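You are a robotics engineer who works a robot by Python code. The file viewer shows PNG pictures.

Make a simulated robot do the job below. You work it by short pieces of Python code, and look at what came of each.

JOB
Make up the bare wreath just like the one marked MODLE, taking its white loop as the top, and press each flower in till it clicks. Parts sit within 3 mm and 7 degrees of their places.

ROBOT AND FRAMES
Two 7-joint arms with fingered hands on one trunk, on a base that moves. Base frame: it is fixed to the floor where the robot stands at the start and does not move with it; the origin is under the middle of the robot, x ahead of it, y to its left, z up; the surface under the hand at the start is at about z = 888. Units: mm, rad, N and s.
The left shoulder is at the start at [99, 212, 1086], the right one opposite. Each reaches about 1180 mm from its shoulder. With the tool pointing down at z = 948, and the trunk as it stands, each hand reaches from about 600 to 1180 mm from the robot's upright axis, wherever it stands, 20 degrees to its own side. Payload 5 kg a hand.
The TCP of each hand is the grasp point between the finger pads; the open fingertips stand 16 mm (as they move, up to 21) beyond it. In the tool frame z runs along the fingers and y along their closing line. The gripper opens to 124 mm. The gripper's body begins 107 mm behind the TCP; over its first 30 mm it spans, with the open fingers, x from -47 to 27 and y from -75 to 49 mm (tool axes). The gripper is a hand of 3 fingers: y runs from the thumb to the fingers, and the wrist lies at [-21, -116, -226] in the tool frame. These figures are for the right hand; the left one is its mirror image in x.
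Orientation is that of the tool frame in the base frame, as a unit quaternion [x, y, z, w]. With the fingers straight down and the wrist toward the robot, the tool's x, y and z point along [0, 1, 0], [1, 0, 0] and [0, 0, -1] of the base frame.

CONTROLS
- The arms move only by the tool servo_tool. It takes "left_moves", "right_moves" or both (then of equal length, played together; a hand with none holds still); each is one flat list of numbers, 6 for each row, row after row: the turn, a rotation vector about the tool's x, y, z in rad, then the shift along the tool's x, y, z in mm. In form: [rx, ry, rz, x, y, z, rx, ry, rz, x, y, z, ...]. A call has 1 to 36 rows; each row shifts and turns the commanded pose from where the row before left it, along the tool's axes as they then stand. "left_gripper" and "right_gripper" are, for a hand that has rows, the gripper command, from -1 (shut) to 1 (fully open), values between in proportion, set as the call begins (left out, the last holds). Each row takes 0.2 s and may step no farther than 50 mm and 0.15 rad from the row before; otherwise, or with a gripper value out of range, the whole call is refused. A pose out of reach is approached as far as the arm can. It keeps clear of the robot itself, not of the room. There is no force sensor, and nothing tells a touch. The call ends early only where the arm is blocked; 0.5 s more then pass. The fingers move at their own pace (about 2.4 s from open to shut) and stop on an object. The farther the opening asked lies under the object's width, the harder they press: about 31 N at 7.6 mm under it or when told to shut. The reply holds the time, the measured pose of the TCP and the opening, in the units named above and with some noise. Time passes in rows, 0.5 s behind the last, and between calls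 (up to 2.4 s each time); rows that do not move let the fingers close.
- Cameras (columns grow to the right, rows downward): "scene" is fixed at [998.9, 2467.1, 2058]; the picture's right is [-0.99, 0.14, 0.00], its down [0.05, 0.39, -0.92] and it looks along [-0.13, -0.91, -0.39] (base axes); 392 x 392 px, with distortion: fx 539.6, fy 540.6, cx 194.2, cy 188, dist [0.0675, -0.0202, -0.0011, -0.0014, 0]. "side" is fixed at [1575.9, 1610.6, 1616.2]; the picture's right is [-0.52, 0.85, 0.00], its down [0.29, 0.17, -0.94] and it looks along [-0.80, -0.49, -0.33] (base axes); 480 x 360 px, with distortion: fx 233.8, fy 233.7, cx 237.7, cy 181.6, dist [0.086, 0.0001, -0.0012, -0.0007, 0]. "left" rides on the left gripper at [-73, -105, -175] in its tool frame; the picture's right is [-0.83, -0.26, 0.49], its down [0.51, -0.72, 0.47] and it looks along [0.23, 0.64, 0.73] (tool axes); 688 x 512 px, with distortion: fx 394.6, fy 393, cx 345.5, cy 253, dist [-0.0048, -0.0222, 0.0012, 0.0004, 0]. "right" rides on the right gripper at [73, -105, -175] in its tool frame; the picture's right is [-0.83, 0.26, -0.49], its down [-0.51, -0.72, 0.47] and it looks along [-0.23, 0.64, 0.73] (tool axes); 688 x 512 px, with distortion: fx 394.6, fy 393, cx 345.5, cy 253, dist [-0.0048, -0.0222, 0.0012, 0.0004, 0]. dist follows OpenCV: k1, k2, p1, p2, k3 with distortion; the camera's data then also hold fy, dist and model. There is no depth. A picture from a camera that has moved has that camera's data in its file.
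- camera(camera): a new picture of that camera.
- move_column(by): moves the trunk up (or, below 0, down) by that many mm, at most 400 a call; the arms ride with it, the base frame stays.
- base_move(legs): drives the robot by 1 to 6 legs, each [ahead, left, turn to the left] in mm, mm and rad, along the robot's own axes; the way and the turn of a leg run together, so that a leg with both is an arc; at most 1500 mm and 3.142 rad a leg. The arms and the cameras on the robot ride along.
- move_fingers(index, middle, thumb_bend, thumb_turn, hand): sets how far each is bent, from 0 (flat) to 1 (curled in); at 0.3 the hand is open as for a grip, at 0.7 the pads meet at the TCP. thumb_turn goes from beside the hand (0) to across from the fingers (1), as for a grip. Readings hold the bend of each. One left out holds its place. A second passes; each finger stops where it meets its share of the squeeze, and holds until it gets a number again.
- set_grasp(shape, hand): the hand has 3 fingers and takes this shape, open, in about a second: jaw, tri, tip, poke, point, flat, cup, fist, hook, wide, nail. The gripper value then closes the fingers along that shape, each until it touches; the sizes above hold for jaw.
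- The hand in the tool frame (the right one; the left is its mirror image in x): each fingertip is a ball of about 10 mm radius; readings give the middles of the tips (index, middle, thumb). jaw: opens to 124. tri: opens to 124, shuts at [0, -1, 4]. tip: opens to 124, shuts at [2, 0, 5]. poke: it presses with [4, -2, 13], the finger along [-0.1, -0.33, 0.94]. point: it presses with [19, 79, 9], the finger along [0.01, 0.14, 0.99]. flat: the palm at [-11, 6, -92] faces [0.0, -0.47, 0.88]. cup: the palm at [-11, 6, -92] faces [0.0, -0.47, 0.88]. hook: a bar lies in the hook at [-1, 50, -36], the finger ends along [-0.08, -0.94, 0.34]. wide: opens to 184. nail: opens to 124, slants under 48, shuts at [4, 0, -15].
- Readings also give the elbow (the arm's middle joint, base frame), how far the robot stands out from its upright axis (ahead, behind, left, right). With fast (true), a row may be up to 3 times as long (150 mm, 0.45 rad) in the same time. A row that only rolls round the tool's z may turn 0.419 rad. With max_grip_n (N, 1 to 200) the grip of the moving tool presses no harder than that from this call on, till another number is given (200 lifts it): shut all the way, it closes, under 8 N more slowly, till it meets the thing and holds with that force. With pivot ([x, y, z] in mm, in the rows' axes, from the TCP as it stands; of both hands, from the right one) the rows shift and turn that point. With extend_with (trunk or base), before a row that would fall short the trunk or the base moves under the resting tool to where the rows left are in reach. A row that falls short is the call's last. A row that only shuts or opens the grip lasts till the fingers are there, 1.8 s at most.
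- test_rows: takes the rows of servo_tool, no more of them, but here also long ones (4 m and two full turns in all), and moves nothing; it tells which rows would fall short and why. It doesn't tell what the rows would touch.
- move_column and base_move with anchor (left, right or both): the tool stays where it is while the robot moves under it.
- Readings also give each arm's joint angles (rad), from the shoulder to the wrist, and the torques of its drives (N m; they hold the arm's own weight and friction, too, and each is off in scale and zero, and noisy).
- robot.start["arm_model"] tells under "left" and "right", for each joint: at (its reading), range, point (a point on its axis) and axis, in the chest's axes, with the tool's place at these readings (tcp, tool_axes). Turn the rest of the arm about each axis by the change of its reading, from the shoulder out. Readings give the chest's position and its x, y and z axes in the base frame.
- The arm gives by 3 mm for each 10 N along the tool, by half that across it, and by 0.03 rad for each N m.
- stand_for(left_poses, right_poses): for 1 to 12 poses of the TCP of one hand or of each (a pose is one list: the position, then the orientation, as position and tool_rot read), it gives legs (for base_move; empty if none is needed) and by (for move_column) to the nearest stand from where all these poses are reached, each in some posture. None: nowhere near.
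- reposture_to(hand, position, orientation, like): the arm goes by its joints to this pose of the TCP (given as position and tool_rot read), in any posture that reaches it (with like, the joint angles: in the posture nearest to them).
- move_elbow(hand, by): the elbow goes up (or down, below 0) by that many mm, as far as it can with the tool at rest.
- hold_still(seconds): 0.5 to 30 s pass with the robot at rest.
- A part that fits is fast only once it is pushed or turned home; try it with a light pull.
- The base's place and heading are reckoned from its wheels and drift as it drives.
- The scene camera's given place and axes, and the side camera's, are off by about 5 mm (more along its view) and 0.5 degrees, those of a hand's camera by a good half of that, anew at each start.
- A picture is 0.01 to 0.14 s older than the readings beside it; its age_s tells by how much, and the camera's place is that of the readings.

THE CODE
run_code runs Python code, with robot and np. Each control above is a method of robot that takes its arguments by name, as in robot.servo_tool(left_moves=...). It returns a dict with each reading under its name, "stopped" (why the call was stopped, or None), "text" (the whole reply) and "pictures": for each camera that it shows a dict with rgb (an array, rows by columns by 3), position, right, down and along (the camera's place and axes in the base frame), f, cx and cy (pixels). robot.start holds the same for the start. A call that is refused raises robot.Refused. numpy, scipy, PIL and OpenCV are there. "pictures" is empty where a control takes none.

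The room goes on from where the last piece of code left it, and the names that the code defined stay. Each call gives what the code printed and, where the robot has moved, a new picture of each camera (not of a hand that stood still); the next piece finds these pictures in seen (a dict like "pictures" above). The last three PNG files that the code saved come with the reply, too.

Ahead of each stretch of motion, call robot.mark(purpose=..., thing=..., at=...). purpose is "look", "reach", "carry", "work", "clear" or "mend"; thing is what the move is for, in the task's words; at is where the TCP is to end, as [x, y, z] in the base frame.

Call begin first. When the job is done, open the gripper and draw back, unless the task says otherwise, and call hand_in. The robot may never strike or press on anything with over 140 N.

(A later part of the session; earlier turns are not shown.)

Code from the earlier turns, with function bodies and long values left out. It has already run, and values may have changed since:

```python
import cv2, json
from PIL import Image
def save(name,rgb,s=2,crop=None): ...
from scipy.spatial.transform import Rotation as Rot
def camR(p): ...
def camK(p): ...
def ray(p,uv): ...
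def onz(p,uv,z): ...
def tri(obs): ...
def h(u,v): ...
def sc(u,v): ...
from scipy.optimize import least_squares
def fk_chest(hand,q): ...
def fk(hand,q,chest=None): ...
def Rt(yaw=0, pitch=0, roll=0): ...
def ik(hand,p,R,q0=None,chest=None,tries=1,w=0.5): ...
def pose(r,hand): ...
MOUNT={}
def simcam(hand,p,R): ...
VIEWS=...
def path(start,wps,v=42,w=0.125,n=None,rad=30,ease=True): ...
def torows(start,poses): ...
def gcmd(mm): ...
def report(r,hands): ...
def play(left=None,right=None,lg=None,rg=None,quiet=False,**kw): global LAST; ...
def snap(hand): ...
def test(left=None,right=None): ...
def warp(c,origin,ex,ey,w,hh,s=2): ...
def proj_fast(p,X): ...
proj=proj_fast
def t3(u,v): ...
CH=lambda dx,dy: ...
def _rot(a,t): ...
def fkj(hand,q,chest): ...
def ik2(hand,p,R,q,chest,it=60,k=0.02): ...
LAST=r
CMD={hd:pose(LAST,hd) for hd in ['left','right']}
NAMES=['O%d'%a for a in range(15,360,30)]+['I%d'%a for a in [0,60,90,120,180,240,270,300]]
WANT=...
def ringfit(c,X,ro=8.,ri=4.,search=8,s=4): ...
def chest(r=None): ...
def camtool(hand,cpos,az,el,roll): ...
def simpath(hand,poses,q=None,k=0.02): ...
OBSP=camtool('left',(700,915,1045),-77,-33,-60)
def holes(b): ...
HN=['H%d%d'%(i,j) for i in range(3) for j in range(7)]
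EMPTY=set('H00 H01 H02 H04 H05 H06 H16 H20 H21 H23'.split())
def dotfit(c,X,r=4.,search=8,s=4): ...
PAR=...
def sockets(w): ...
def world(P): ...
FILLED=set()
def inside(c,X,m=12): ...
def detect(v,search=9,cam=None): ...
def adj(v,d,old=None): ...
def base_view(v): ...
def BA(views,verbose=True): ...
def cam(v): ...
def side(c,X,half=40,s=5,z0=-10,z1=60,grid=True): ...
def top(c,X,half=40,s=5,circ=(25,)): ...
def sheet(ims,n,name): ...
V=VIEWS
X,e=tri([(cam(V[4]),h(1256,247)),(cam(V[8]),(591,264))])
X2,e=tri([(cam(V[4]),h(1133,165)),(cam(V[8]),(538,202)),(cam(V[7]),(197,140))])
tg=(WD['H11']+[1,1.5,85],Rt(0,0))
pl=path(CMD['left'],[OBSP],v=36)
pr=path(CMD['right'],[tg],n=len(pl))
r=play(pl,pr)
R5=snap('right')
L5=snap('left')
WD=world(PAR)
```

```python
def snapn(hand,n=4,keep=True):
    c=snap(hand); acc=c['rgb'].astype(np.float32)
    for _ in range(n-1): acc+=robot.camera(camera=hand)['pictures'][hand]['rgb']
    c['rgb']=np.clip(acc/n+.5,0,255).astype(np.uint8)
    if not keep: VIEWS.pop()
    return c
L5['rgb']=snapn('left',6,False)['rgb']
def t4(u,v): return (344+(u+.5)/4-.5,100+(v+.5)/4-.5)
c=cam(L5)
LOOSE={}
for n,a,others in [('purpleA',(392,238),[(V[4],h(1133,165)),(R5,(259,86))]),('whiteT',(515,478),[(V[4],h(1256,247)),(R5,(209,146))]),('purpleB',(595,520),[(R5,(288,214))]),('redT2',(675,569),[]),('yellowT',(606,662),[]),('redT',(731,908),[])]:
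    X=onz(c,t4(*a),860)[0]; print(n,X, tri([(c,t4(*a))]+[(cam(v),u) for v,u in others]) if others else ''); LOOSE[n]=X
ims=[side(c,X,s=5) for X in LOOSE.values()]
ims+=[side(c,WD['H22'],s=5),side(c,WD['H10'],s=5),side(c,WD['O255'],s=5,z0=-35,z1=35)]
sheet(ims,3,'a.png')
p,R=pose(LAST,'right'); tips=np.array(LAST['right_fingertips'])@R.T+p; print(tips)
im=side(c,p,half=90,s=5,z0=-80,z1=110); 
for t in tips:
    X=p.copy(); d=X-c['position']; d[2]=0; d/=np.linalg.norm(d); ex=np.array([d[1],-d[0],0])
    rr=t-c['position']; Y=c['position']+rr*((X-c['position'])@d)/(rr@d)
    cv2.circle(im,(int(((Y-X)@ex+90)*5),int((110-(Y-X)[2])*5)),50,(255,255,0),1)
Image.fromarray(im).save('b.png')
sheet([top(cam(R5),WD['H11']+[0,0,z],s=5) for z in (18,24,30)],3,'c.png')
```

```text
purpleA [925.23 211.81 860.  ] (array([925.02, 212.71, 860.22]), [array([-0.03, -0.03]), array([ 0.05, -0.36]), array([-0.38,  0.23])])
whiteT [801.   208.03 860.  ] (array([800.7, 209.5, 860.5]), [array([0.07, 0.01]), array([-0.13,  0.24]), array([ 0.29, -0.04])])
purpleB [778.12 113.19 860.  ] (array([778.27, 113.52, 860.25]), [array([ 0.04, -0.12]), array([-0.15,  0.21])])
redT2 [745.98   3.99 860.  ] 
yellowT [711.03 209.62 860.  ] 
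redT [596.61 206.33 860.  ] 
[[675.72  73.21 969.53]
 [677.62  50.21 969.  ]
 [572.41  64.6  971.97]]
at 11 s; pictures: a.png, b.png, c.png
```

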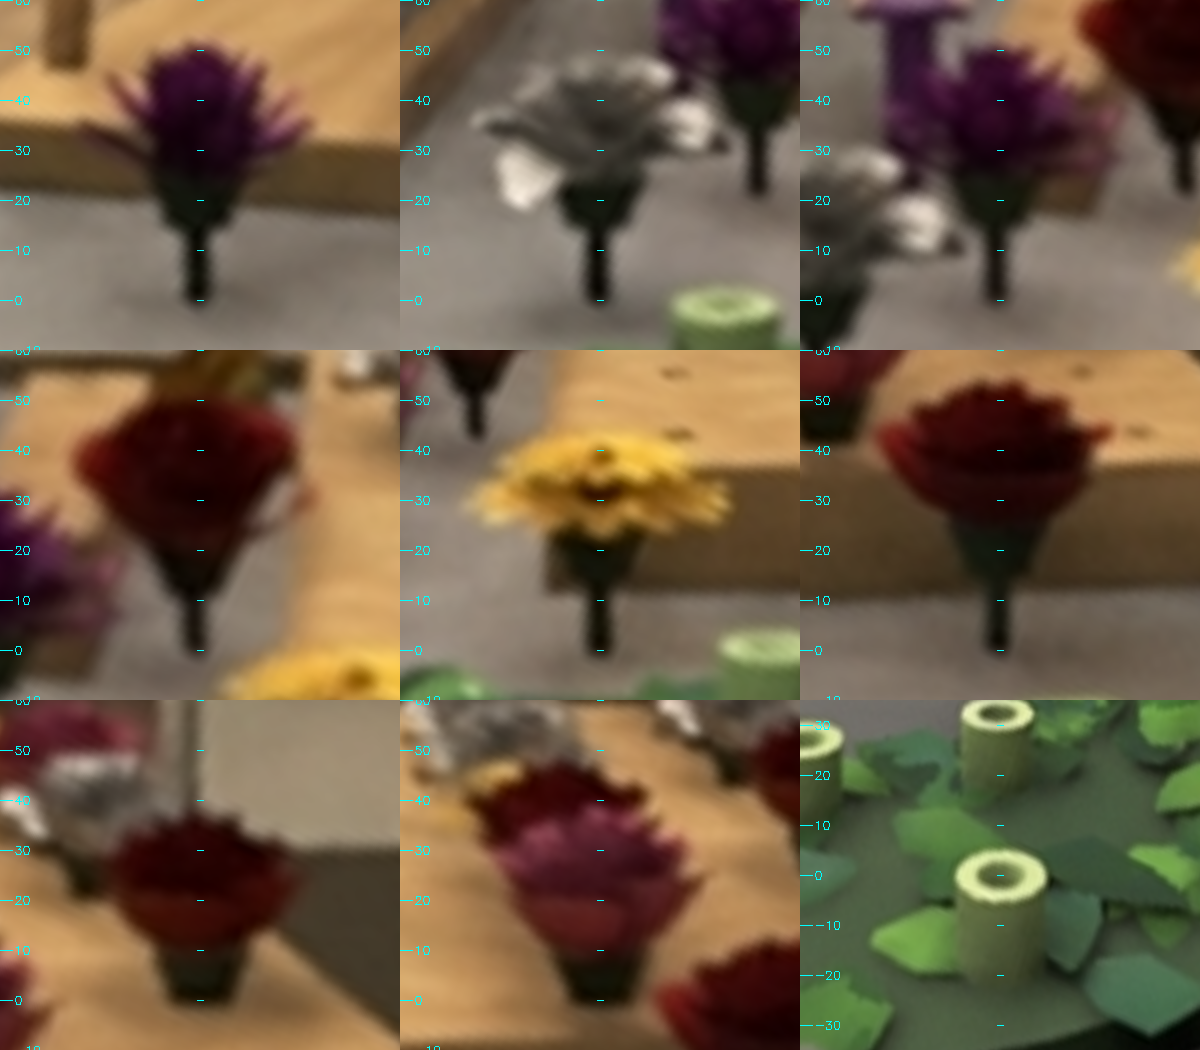

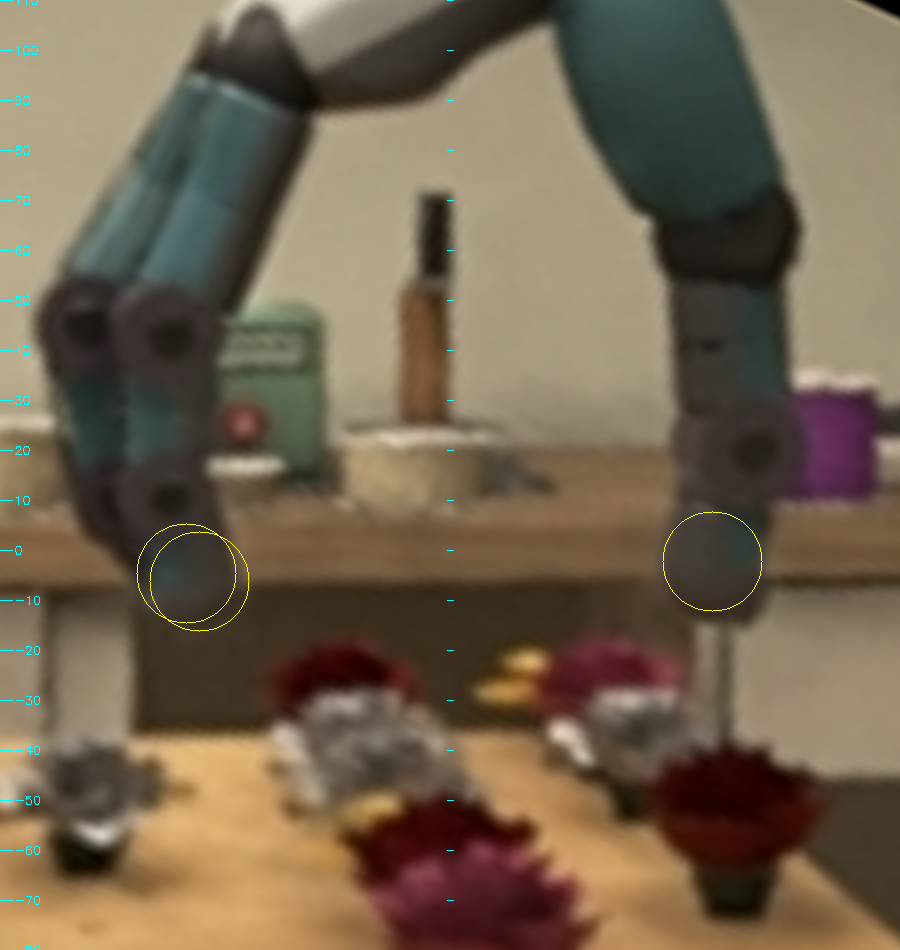

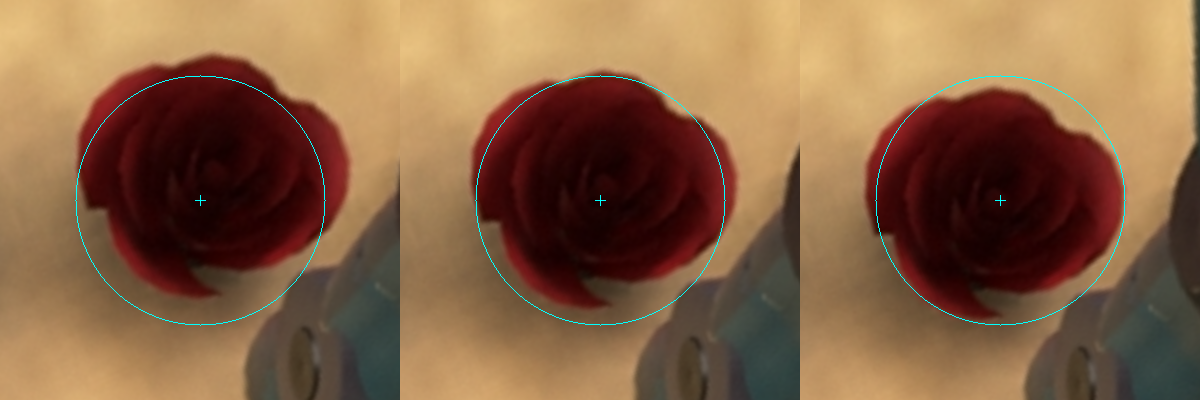

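```python
def est(v):
    c=cam(v); t,Rm=MOUNT[v['hand']]; d=PAR[v['hand']]
    R=camR(c)@Rot.from_rotvec(np.radians(d[3:])).as_matrix().T
    p=c['position']-R@d[:3]; R=R@Rm.T
    return p-R@t,R
def sync(v,g=.7,gr=.7):
    hd=v['hand']; p,R=est(v); p0,R0=CMD[hd]
    CMD[hd]=(p0+g*(p-p0),Rot.from_rotvec(gr*Rot.from_matrix(R@R0.T).as_rotvec()).as_matrix()@R0)
sync(R5); sync(L5,1,1); print(CMD['right'][0])
tg=(WD['H11']+[0.5,1.5,24],Rt(0,0))
robot.mark(purpose='reach',thing='red rose on the board',at=tg[0].tolist())
r=play(right=path(CMD['right'],[tg],v=25))
R6=snap('right')
r=play(right=[CMD['right']],rg=-1,max_grip_n=15); print(r['right_fingertips'],r['right_bend'])
R7=snap('right'); L7=snapn('left',3,False)
print(LAST['left_position'])
sheet([cv2.resize(v['rgb'][200:460,220:480],None,fx=2.5,fy=2.5,interpolation=cv2.INTER_CUBIC) for v in (R6,R7)],2,'a.png')
Image.fromarray(side(dict(cam(L5),rgb=L7['rgb']),WD['H11'],half=70,s=6,z0=-20,z1=90)).save('b.png')
```

```text
[626.15  63.97 974.09]
right pos [626.6  64.2 910.4] err [ 0.37  0.31 -1.51] roterr [ 0.   -0.16  0.  ] gap 83.0 q [1.54, 1.01, -1.07, 2.33, -2.38, 1.53, -1.97]
t 12.3 stopped None
right pos [626.5  64.2 910.4] err [ 0.27  0.31 -1.51] roterr [ 0.   -0.16  0.  ] gap 42.7 q [1.54, 1.01, -1.07, 2.33, -2.38, 1.53, -1.97]
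t 14.6 stopped None
[[8.6, 29.2, 5.1], [-15.2, 28.7, 5.4], [0.2, -33.8, 3.3]] [0.58, 0.57, 0.56, 1.0]
[701.4, 746.0, 912.8]
at 15 s; pictures: scene, right, side, a.png, b.png
```

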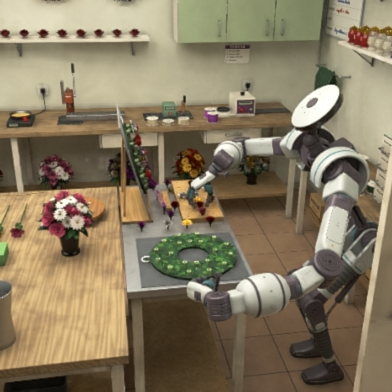

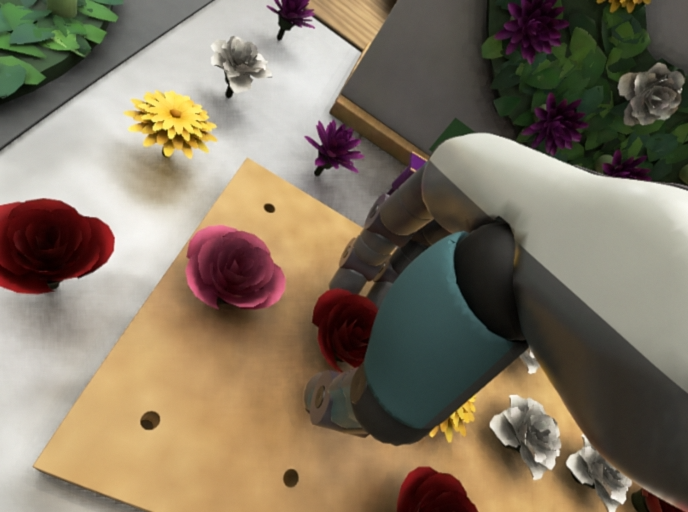

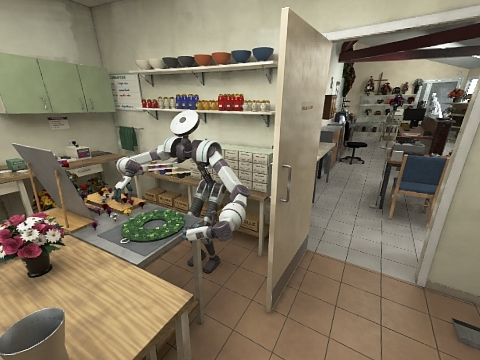

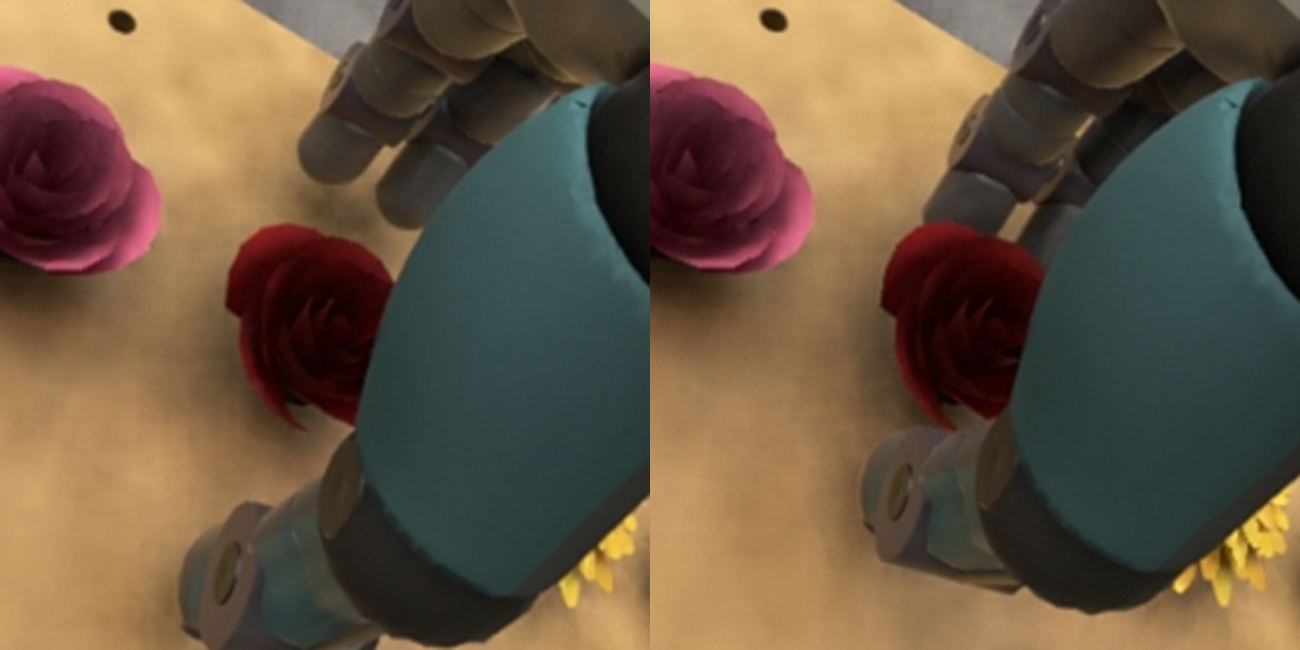

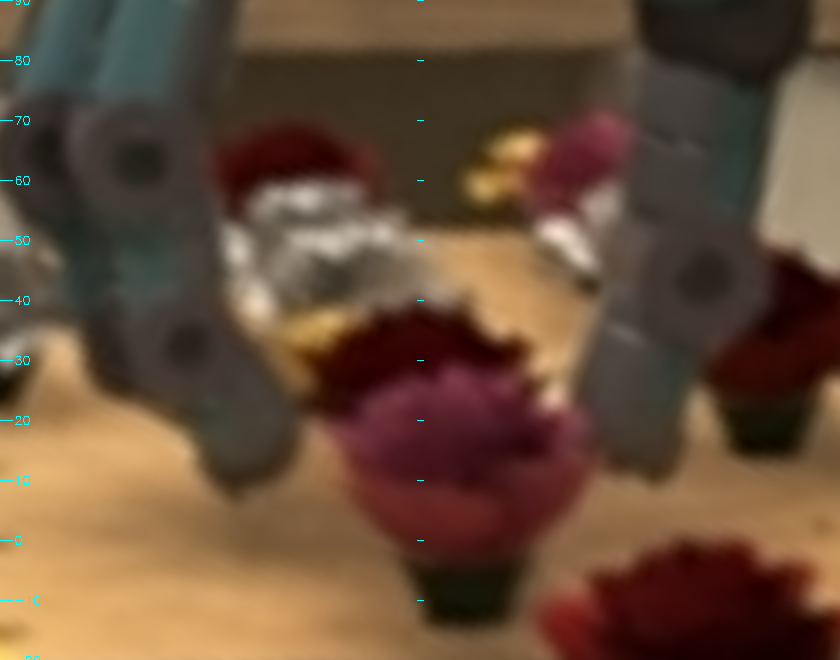

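```python
for v in (R6,): detect(v,cam=cam(v),search=4); print(v['obs'].keys())
p,R=est(R6); TIP=R.T@(WD['H11']-[0,0,15]-p); print(TIP)
Rp=Rt(0,0); hov=WD['O105']+[0,0,12]-Rp@TIP
p0=CMD['right'][0]
ps=path(CMD['right'],[(p0+[0,0,25],Rp)],v=13,ease=False)+path((p0+[0,0,25],Rp),[(p0+[0,0,85],Rp),(hov+[0,0,55],Rp),(hov,Rp)],v=38,rad=45)
robot.mark(purpose='carry',thing='red rose to the wreath',at=hov.tolist())
r=play(right=ps); print(r['right_fingertips'],r['right_elbow'],r['left_position'],r['chest position'])
R8=snapn('right',2); L8=snapn('left',4,False)
print(detect(R8,cam=cam(R8),search=5).keys()); BA(VIEWS,False); WD=world(PAR)
print(est(R8)[0],CMD['right'][0])
sheet([cv2.resize(v['rgb'][240:420,260:440],None,fx=4,fy=4,interpolation=cv2.INTER_CUBIC) for v in (R7,R8)],2,'a.png')
Image.fromarray(side(dict(cam(L5),rgb=L8['rgb']),WD['O105'],half=60,s=8,z0=-20,z1=80)).save('b.png')
```

```text
dict_keys(['H00', 'H20', 'H21'])
[-1.62 -0.87 38.41]
right pos [680.7 325.4 940.9] err [-0.44 -0.09 -1.17] roterr [-0.32  0.32 -0.16] gap 42.0 q [1.85, 0.42, -1.35, 2.01, -2.38, 1.72, -1.71]
t 17.9 stopped None
[[8.6, 29.2, 5.1], [-16.2, 28.9, 4.0], [0.2, -33.8, 3.3]] [517.8, -126.7, 1086.0] [701.6, 746.2, 912.7] [62.4, 248.5, 1200.8]
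dict_keys(['O15', 'O45', 'O105', 'O135', 'O345', 'I0', 'I60', 'I90', 'I120', 'I300', 'H00', 'H01'])
w [719.22 479.05 891.7    0.93 159.97  95.02  91.99] +- [1.69 0.93 0.74 0.07 0.09 0.06 0.07]
b [628.28 -77.59 887.78   0.97  70.02  69.99] +- [1.8  0.94 0.77 0.08 0.04 0.04]
left [ 1.92 -0.46 -0.29 -0.26  0.19 -0.16] +- [0.71 1.7  0.98 0.05 0.06 0.07]
right [ 0.75  0.54 -0.79 -0.11 -0.14  0.07] +- [1.27 1.23 1.2  0.07 0.06 0.07]
old [ 0.7  -1.1  -0.01] +- [0.84 0.98 0.07]
[680.92 324.97 940.97] [681.14 325.49 942.07]
at 18 s; pictures: scene, right, side, a.png, b.png
```

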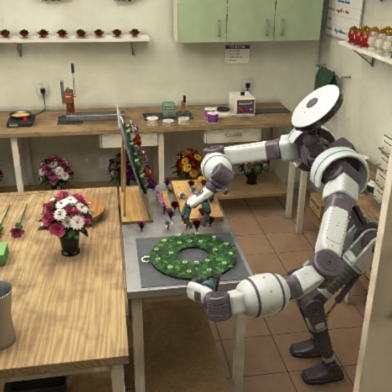

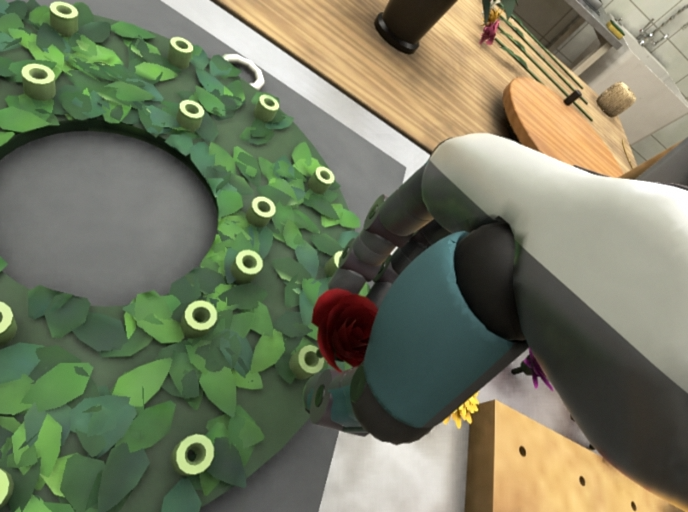

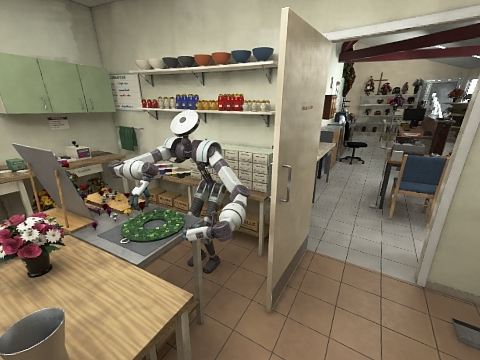

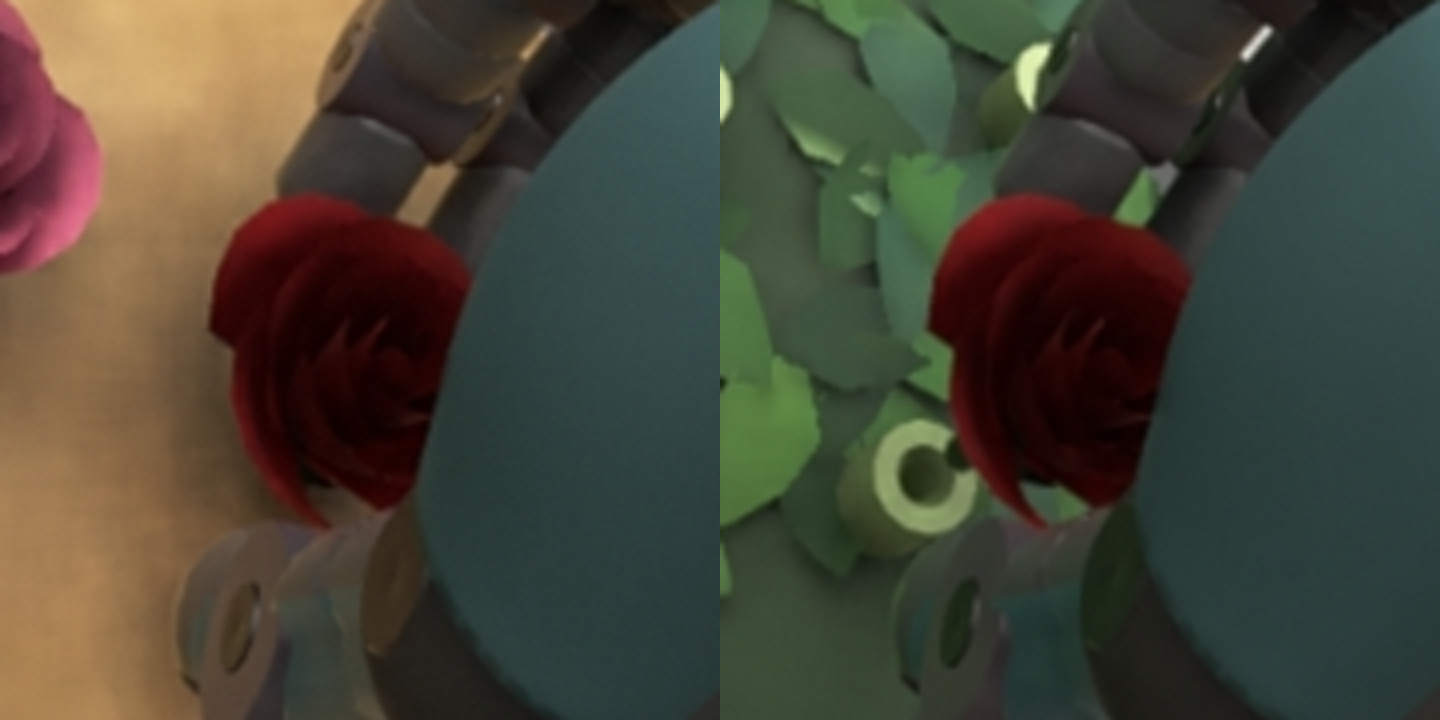

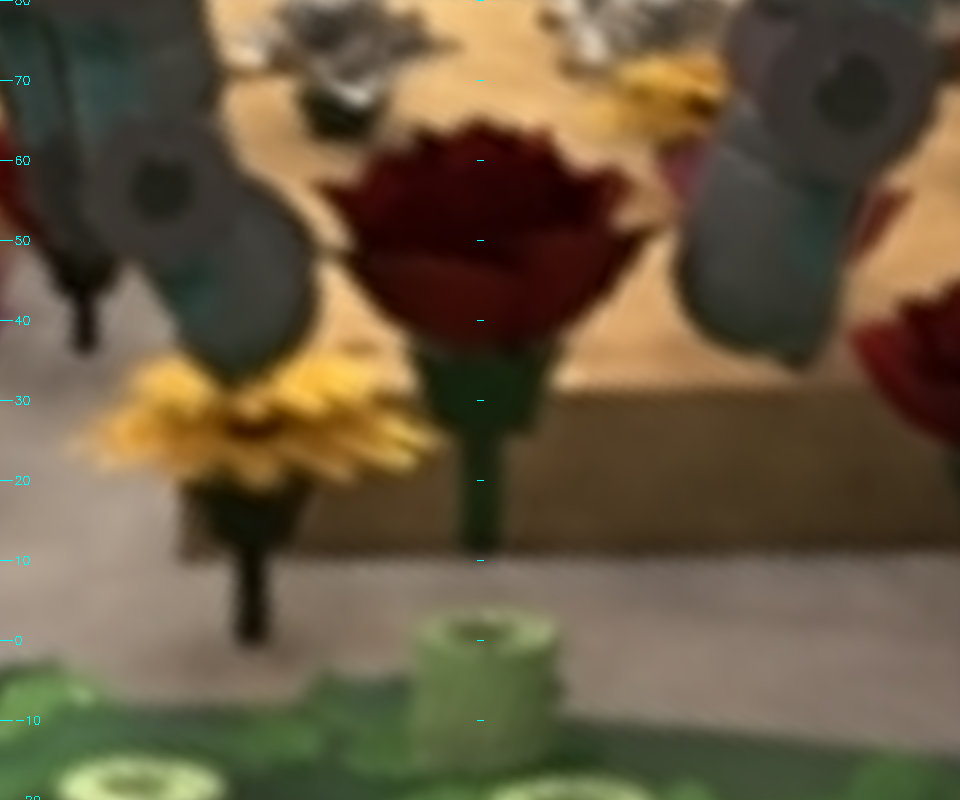

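```python
c=cam(R8); X=onz(c,(260+(241+.5)/4-.5,240+(455+.5)/4-.5),WD['O105'][2]+11.3)[0]; print('tip - socket',X-WD['O105'])
def force(r,r0,hand='right'):
    _,_,_,J=fkj(hand,r[hand+'_joint angles'],chest(r))
    return np.linalg.lstsq(J[:3].T/1000,np.array(r[hand+'_joint torques'])-np.array(r0[hand+'_joint torques']),rcond=None)[0]
def tail(v,L,name,X,nm='a.png'):
    a=cv2.resize(v['rgb'][270:420,270:420],None,fx=4,fy=4,interpolation=cv2.INTER_CUBIC)
    b=side(dict(cam(L5),rgb=L['rgb']),X,half=45,s=7,z0=-25,z1=60)
    return [a,b]
r0=LAST
d=np.clip((WD['O105']-X)[:2],-1.5,1.5)*.7
p0=CMD['right'][0]; tg=p0+[d[0],d[1],-25]
robot.mark(purpose='work',thing='press red rose into its socket',at=tg.tolist())
r=play(right=[(p0+[d[0],d[1],z],Rp) for z in (-6,-12,-17,-21,-25)]); print(r['right_fingertips'],force(r,r0))
R9=snap('right'); L9=snapn('left',3,False)
sheet(tail(R9,L9,'',WD['O105']),2,'a.png')
```

```text
tip - socket [ 0.47 -0.67 11.3 ]
right pos [681.1 326.  915.7] err [ 0.29  0.04 -1.37] roterr [-0.32  0.32 -0.16] gap 41.9 q [1.83, 0.43, -1.38, 2.0, -2.42, 1.69, -1.7]
t 19.4 stopped None
[[8.6, 29.2, 5.1], [-16.2, 28.9, 4.0], [0.2, -33.8, 3.3]] [-1.74  1.52  1.04]
at 19 s; pictures: scene, right, side, a.png
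```

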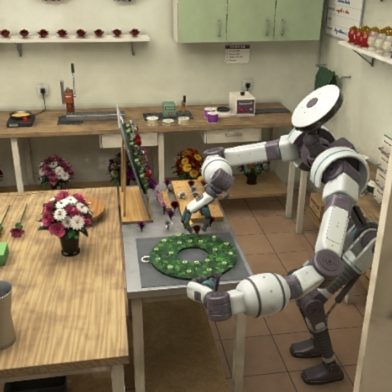

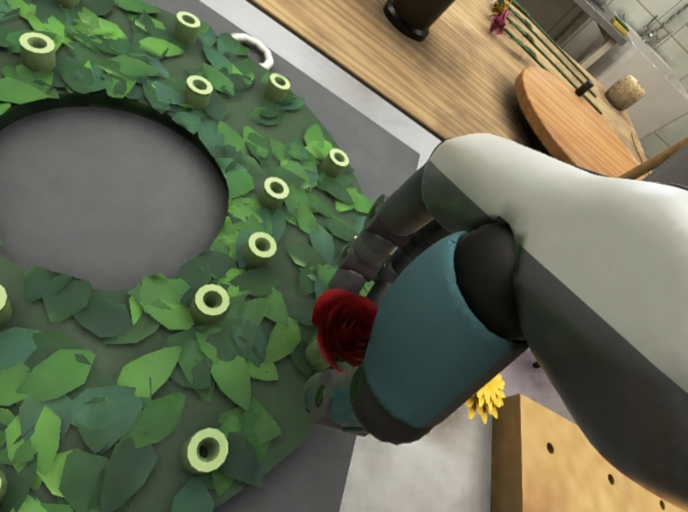

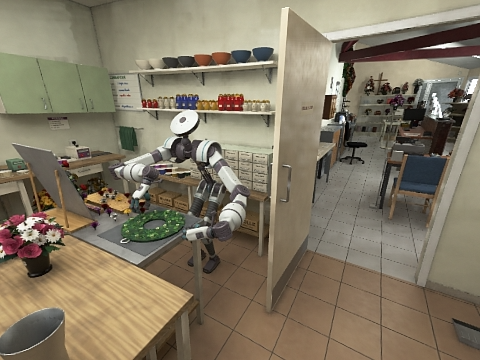

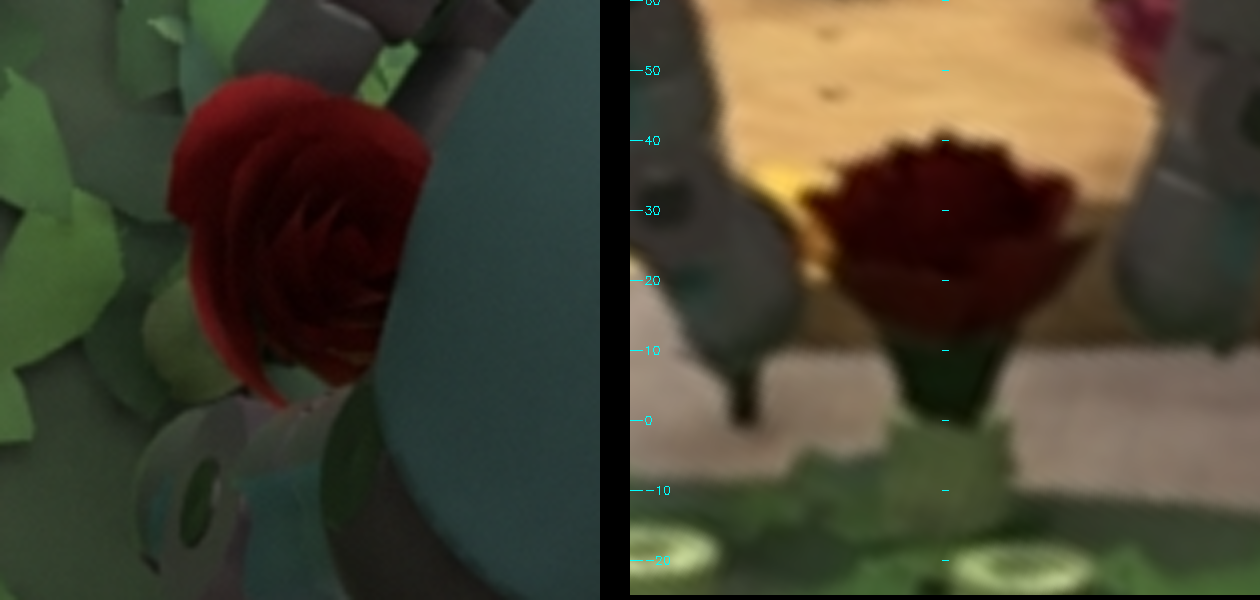

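```python
r1=LAST; p0=CMD['right'][0]
r=play(right=[(p0+[0,0,z],Rp) for z in (-2,-4)]); print(r['right_fingertips'],force(r,r1),np.array(r['right_joint torques'])-r1['right_joint torques'])
R10=snap('right'); L10=snapn('left',3,False)
sheet(tail(R10,L10,'',WD['O105']),2,'a.png')
```

```text
right pos [680.5 326.1 915.9] err [-0.31  0.14  2.83] roterr [-0.32  0.32  0.  ] gap 41.7 q [1.83, 0.43, -1.38, 2.0, -2.42, 1.69, -1.7]
t 20.0 stopped None
[[8.6, 29.2, 5.1], [-16.2, 28.9, 4.0], [1.0, -34.0, 2.7]] [-1.95 -3.5  -5.22] [-3.75  2.41 -3.41 -0.09  0.4   0.58 -0.29]
at 20 s; pictures: scene, side, a.png
```

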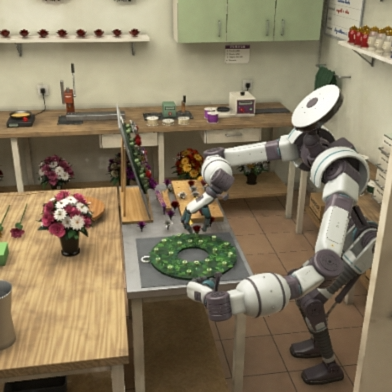

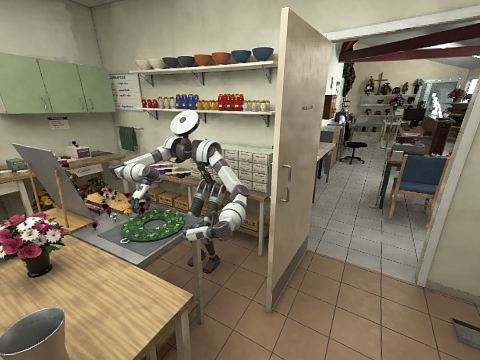

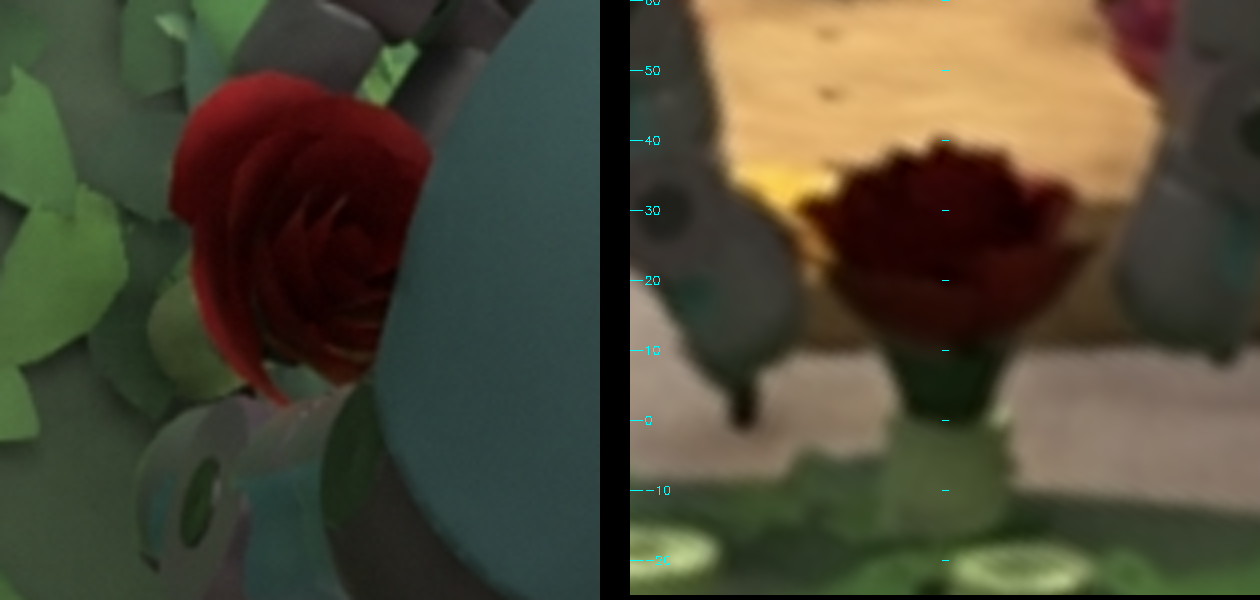

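```python
r2=LAST; p0=CMD['right'][0]
robot.mark(purpose='work',thing='light pull on the red rose',at=(p0+[0,0,6]).tolist())
r=play(right=[(p0+[0,0,z],Rp) for z in (3.5,6.5)]); print(r['right_fingertips'],force(r,r1),np.array(r['right_joint torques'])-r1['right_joint torques'])
R11=snap('right'); L11=snapn('left',3,False)
sheet(tail(R11,L11,'',WD['O105']),2,'a.png')
for L in (L8,L9,L10,L11):
    cc=dict(cam(L5),rgb=L['rgb']); print([ (onz(cc,ringfit(cc,WD[n],ro=9.1,ri=4.3,search=9)[0],WD[n][2])[0]-WD[n])[:2] for n in ('O135','I120','O75','O255')])
```

```text
right pos [681.1 326.5 916.9] err [ 0.29  0.54 -2.67] roterr [-0.24  0.57 -0.08] gap 41.8 q [1.83, 0.43, -1.38, 2.0, -2.41, 1.69, -1.7]
t 20.7 stopped None
[[8.6, 29.2, 5.1], [-15.2, 28.6, 4.8], [1.0, -34.0, 2.7]] [1.37 0.12 3.15] [ 2.72 -0.1   1.29 -0.23 -0.66  0.02  0.1 ]
[array([-0.87, -4.01]), array([-0.63, -3.21]), array([-0.22, -5.08]), array([-0.63, -1.56])]
[array([-0.63, -2.97]), array([-0.27, -1.8 ]), array([ 0.09, -4.48]), array([-0.38, -0.91])]
[array([-0.4 , -2.85]), array([-0.24, -1.73]), array([ 0.35, -3.78]), array([-0.3 , -0.76])]
[array([-1.71, -6.19]), array([-1.04, -5.  ]), array([ 0.22, -7.98]), array([-1.11, -2.02])]
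at 21 s; pictures: scene, side, a.png
```

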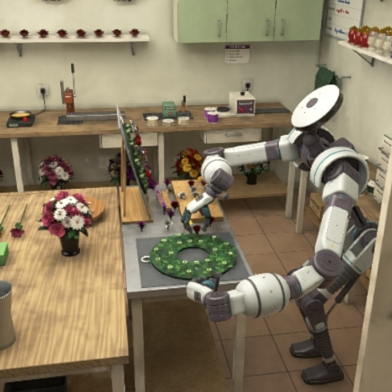

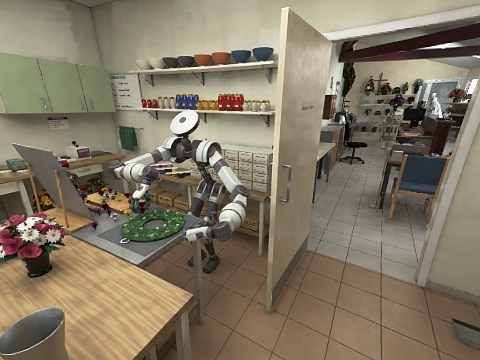

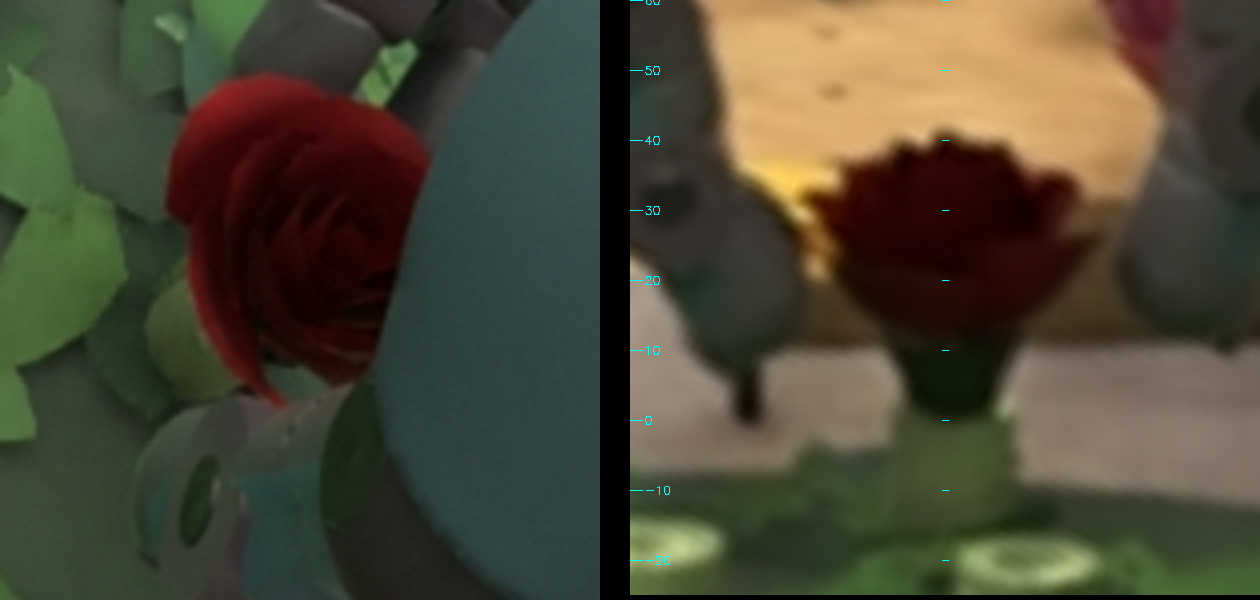

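```python
FILLED.add('O105')
# remaining loose things from the start pictures
c0,c1=cam(V[1]),cam(V[2])
def z6(u,v): return (100+(u+.5)/6-.5,380+(v+.5)/6-.5)
def z8(u,v): return (220+(u+.5)/8-.5,260+(v+.5)/8-.5)
print('purpleC',onz(c0,z8(716,325),860),onz(c1,z6(777,460),860))
print('purpleD head',onz(c0,z8(762,660),898),onz(c1,z6(812,705),898))
print('lying calyx',onz(c0,z8(280,565),873),onz(c1,z6(405,655),873),'face',onz(c0,z8(375,480),885),onz(c1,z6(490,570),885))
print('holder',onz(c0,[z8(288,205),z8(217,338),z8(168,218)],888),'board corner',onz(c0,z8(852,905),888))
LOOSE['purpleA']=np.array([925.0,212.5,860]);LOOSE['whiteT']=np.array([800.8,209.3,860]);LOOSE['purpleB']=np.array([778.3,113.5,860])
LOOSE['purpleC']=onz(c0,z8(716,325),860)[0]; LOOSE['purpleD']=onz(c0,z8(762,660),898)[0]-[0,0,38]
def segd(P,a,b):
    t=np.clip((P-a)@(b-a)/((b-a)@(b-a)),0,1); return np.linalg.norm(P-a-t*(b-a))
def clear(X,yaw,others,op=58,r=23):
    R=Rt(yaw)[:2,:2]; dl=(op-42)/2; o=np.array(X[:2])+R@[2,1]; best=99
    for Y in others:
        P=R.T@(np.array(Y[:2])-o)
        for a,b,rr in [((8.5,29+dl),(8.5,38+dl),10.5),((-15.2,29+dl),(-15.2,38+dl),10.5),((0,-34-dl),(0,-43-dl),11)]:
            best=min(best,segd(P,np.array(a),np.array(b))-rr-r)
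    return best
ORDER='I120 O15 O135 O165 O75 O45 I60 I0 I180 O195 O345 I240 I300 O225 O315 O255 O285'.split()
yaws=list(range(-75,46,15)); print('     ',yaws); f=['O105']
for n in ORDER:
    print(n,WANT[n],[int(clear(WD[n],y,[WD[m] for m in f],op=54)) for y in yaws]); f.append(n)
STOCK={n:WD[n] for n in 'H03 H10 H12 H13 H14 H15 H22 H24 H25 H26'.split()}; STOCK.update(LOOSE)
for n in STOCK: print(n,STOCK[n].round(),[int(clear(STOCK[n],y,[STOCK[m] for m in STOCK if m!=n])) for y in yaws])
```

```text
purpleC [[ 833.18 -264.94  860.  ]] [[ 835.01 -266.91  860.  ]]
purpleD head [[ 757.77 -283.23  898.  ]] [[ 761.04 -284.44  898.  ]]
lying calyx [[ 745.67 -209.6   873.  ]] [[ 749.73 -210.65  873.  ]] face [[ 760.49 -215.66  885.  ]] [[ 764.32 -216.53  885.  ]]
holder [[ 795.38 -182.65  888.  ]
 [ 767.91 -182.53  888.  ]
 [ 782.64 -166.66  888.  ]] board corner [[ 732.06 -314.84  888.  ]]
      [-75, -60, -45, -30, -15, 0, 15, 30, 45]
I120 yellow [-6, -6, 1, 12, 22, 32, 41, 34, 24]
O15 white [99, 99, 99, 99, 99, 99, 99, 99, 99]
O135 purple [17, 7, 3, 5, 2, -4, -7, -4, -7]
O165 purple [3, 5, 2, 4, 13, 24, 34, 44, 50]
O75 yellow [49, 39, 28, 16, 6, 0, 3, 11, 22]
O45 red [22, 35, 45, 40, 28, 16, 6, 0, 3]
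I60 white [-7, -2, -6, -6, -6, -6, 1, 12, 16]
I0 red [4, -4, -7, -4, -7, -2, 8, 18, 17]
I180 white [15, 17, 14, 16, 24, 11, 0, -8, -8]
O195 purple [2, -4, -7, -4, -7, -2, 8, 18, 28]
O345 white [2, 4, 13, 24, 24, 11, 0, -8, -8]
I240 yellow [24, 34, 45, 55, 49, 39, 33, 26, 17]
I300 white [15, 17, 14, 16, 17, 13, 14, 22, 33]
O225 purple [12, 1, -6, -6, -6, -6, 1, 12, 6]
O315 red [3, 5, 2, 4, 13, 3, -5, -9, -4]
O255 red [-7, -2, 8, 18, 28, 16, 6, 0, 3]
O285 yellow [-6, -6, 1, 5, 2, 0, 3, 11, 22]
H03 [698. -76. 888.] [29, 19, 15, 5, -6, -13, -10, 0, 11]
H10 [625. 132. 888.] [-3, -3, 3, 15, 28, 39, 36, 34, 28]
H12 [627.  -8. 888.] [-12, -8, 2, 5, -6, -13, -10, 0, 12]
H13 [628. -78. 888.] [-12, -8, 2, -4, -11, -8, -12, -8, 2]
H14 [ 629. -148.  888.] [-12, -8, 2, 5, -6, -13, -10, 0, 6]
H15 [ 631. -218.  888.] [-10, 0, 12, 5, -6, -13, -10, 0, 6]
H22 [557.  -9. 888.] [21, 17, 6, -4, -11, -8, -12, -8, 2]
H24 [ 559. -149.  888.] [-12, -8, 2, -4, -11, -8, -12, -8, 2]
H25 [ 561. -219.  888.] [-12, -8, 2, -4, -11, -8, -12, -8, 2]
H26 [ 562. -289.  888.] [-10, 0, 12, 24, 34, 30, 21, 17, 6]
purpleA [925. 212. 860.] [89, 77, 64, 53, 44, 40, 41, 48, 58]
whiteT [801. 209. 860.] [18, 26, 32, 20, 10, 5, 8, 17, 29]
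purpleB [778. 114. 860.] [23, 33, 34, 39, 49, 53, 42, 31, 21]
redT2 [746.   4. 860.] [23, 34, 45, 51, 41, 36, 35, 23, 13]
yellowT [711. 210. 860.] [36, 33, 21, 12, 8, 10, 7, 10, 19]
redT [597. 206. 860.] [-1, -2, -1, 6, 17, 28, 32, 34, 40]
purpleC [ 833. -265.  860.] [42, 44, 34, 21, 9, -1, -6, -2, 7]
purpleD [ 758. -283.  860.] [42, 32, 22, 10, 0, -4, 0, -4, 0]
at 21 s; pictures: none, as the robot has not moved
```

```python
def fit(v,which='both',sp=.8,sr=.12,search=5):
    v.pop('fit',None); b=cam(v); ob=detect(v,cam=b,search=search)
    ob={n:u for n,u in ob.items() if which=='both' or (n[0]=='H')==(which=='board')}
    if not ob: return {}
    X=np.array([WD[n] for n in ob]); U=np.array(list(ob.values()))
    s=least_squares(lambda d:np.r_[((proj(adj(b,d),X)-U)/.15).ravel(),d/[sp,sp,sp,sr,sr,sr]],np.zeros(6),loss='soft_l1',f_scale=2)
    v['fit']=adj(b,s.x); v['d']=s.x; v['rms']=float(np.sqrt(((proj(v['fit'],X)-U)**2).mean())); return ob
OPEN=58; ZT=990; GRASP=np.array([-2.5,-1.0,38.])
def release(hand='right',op=OPEN):
    return play(**{hand:[CMD[hand]],hand[0]+'g':gcmd(op)},quiet=True)
def go(tgp,R,zt=ZT,pre=45,slow=14,hand='right',g=None,up=22,via=None):
    p0,R0=CMD[hand]; tgp=np.array(tgp,float)
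    a=(p0+[0,0,up],R0); ps=path(CMD[hand],[a],v=11,ease=False)
    b=(tgp+[0,0,pre],R)
    w=[(np.r_[p0[:2],max(zt,p0[2]+up+10)],R0)]+(via or [])+[(np.r_[tgp[:2],max(zt,b[0][2]+10)],R),b]
    ps+=path(a,w,v=44,rad=45,ease=True)
    if pre>0: ps+=path(b,[(tgp,R)],v=slow,ease=True)
    assert len(ps)<=36,len(ps)
    return ps
def crop(v,s=4,box=(270,270,420,420)): return cv2.resize(v['rgb'][box[1]:box[3],box[0]:box[2]],None,fx=s,fy=s,interpolation=cv2.INTER_CUBIC)
robot.mark(purpose='clear',thing='red rose',at=(CMD['right'][0]+[0,0,40]).tolist())
r=release(); print(r['right_finger_gap'],r['time_s'],r['right_position'])
Rg=Rt(-32); tip=WD['H12']-[0,0,15]; tg=tip-Rg@GRASP+[0,0,1]
ps=go(tg,Rg,pre=40); print(len(ps),test(right=ps))
robot.mark(purpose='reach',thing='yellow flower on the board',at=tg.tolist())
r=play(right=ps); print(r['right_elbow'],r['right_fingertips'])
G0=snap('right'); print(fit(G0).keys(),G0.get('d'),G0.get('rms')); p,R=est(G0); print('tip in tool',R.T@(tip-p))
L=snapn('left',3,False)
sheet([crop(G0),side(dict(cam(L5),rgb=L['rgb']),WD['O105'],half=45,s=7,z0=-25,z1=60)],2,'a.png')
```

```text
57.9 21.8 [680.9, 325.8, 918.7]
19 every row is in reach
right fingertips at the last pose, as now bent (base frame): [[667.0, -20.0, 907.0], [652.0, -41.0, 907.0], [594.0, 15.0, 909.0]]
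right pos [628.8  -7.  912.4] err [-0.47 -0.98  0.62] roterr [-0.36 -0.07 -0.  ] gap 57.6 q [1.84, 1.07, -1.41, 2.3, -2.35, 1.73, -1.43]
t 26.1 stopped None
[335.1, -366.3, 1128.5] [[8.9, 38.4, 5.9], [-16.1, 38.4, 5.3], [0.9, -40.5, 4.3]]
dict_keys(['H00', 'H01', 'H02', 'H23']) [-0.22  0.33  0.19  0.01 -0.03 -0.02] 0.023587780385272736
tip in tool [-1.07 -1.41 39.63]
at 26 s; pictures: scene, right, side, a.png
```

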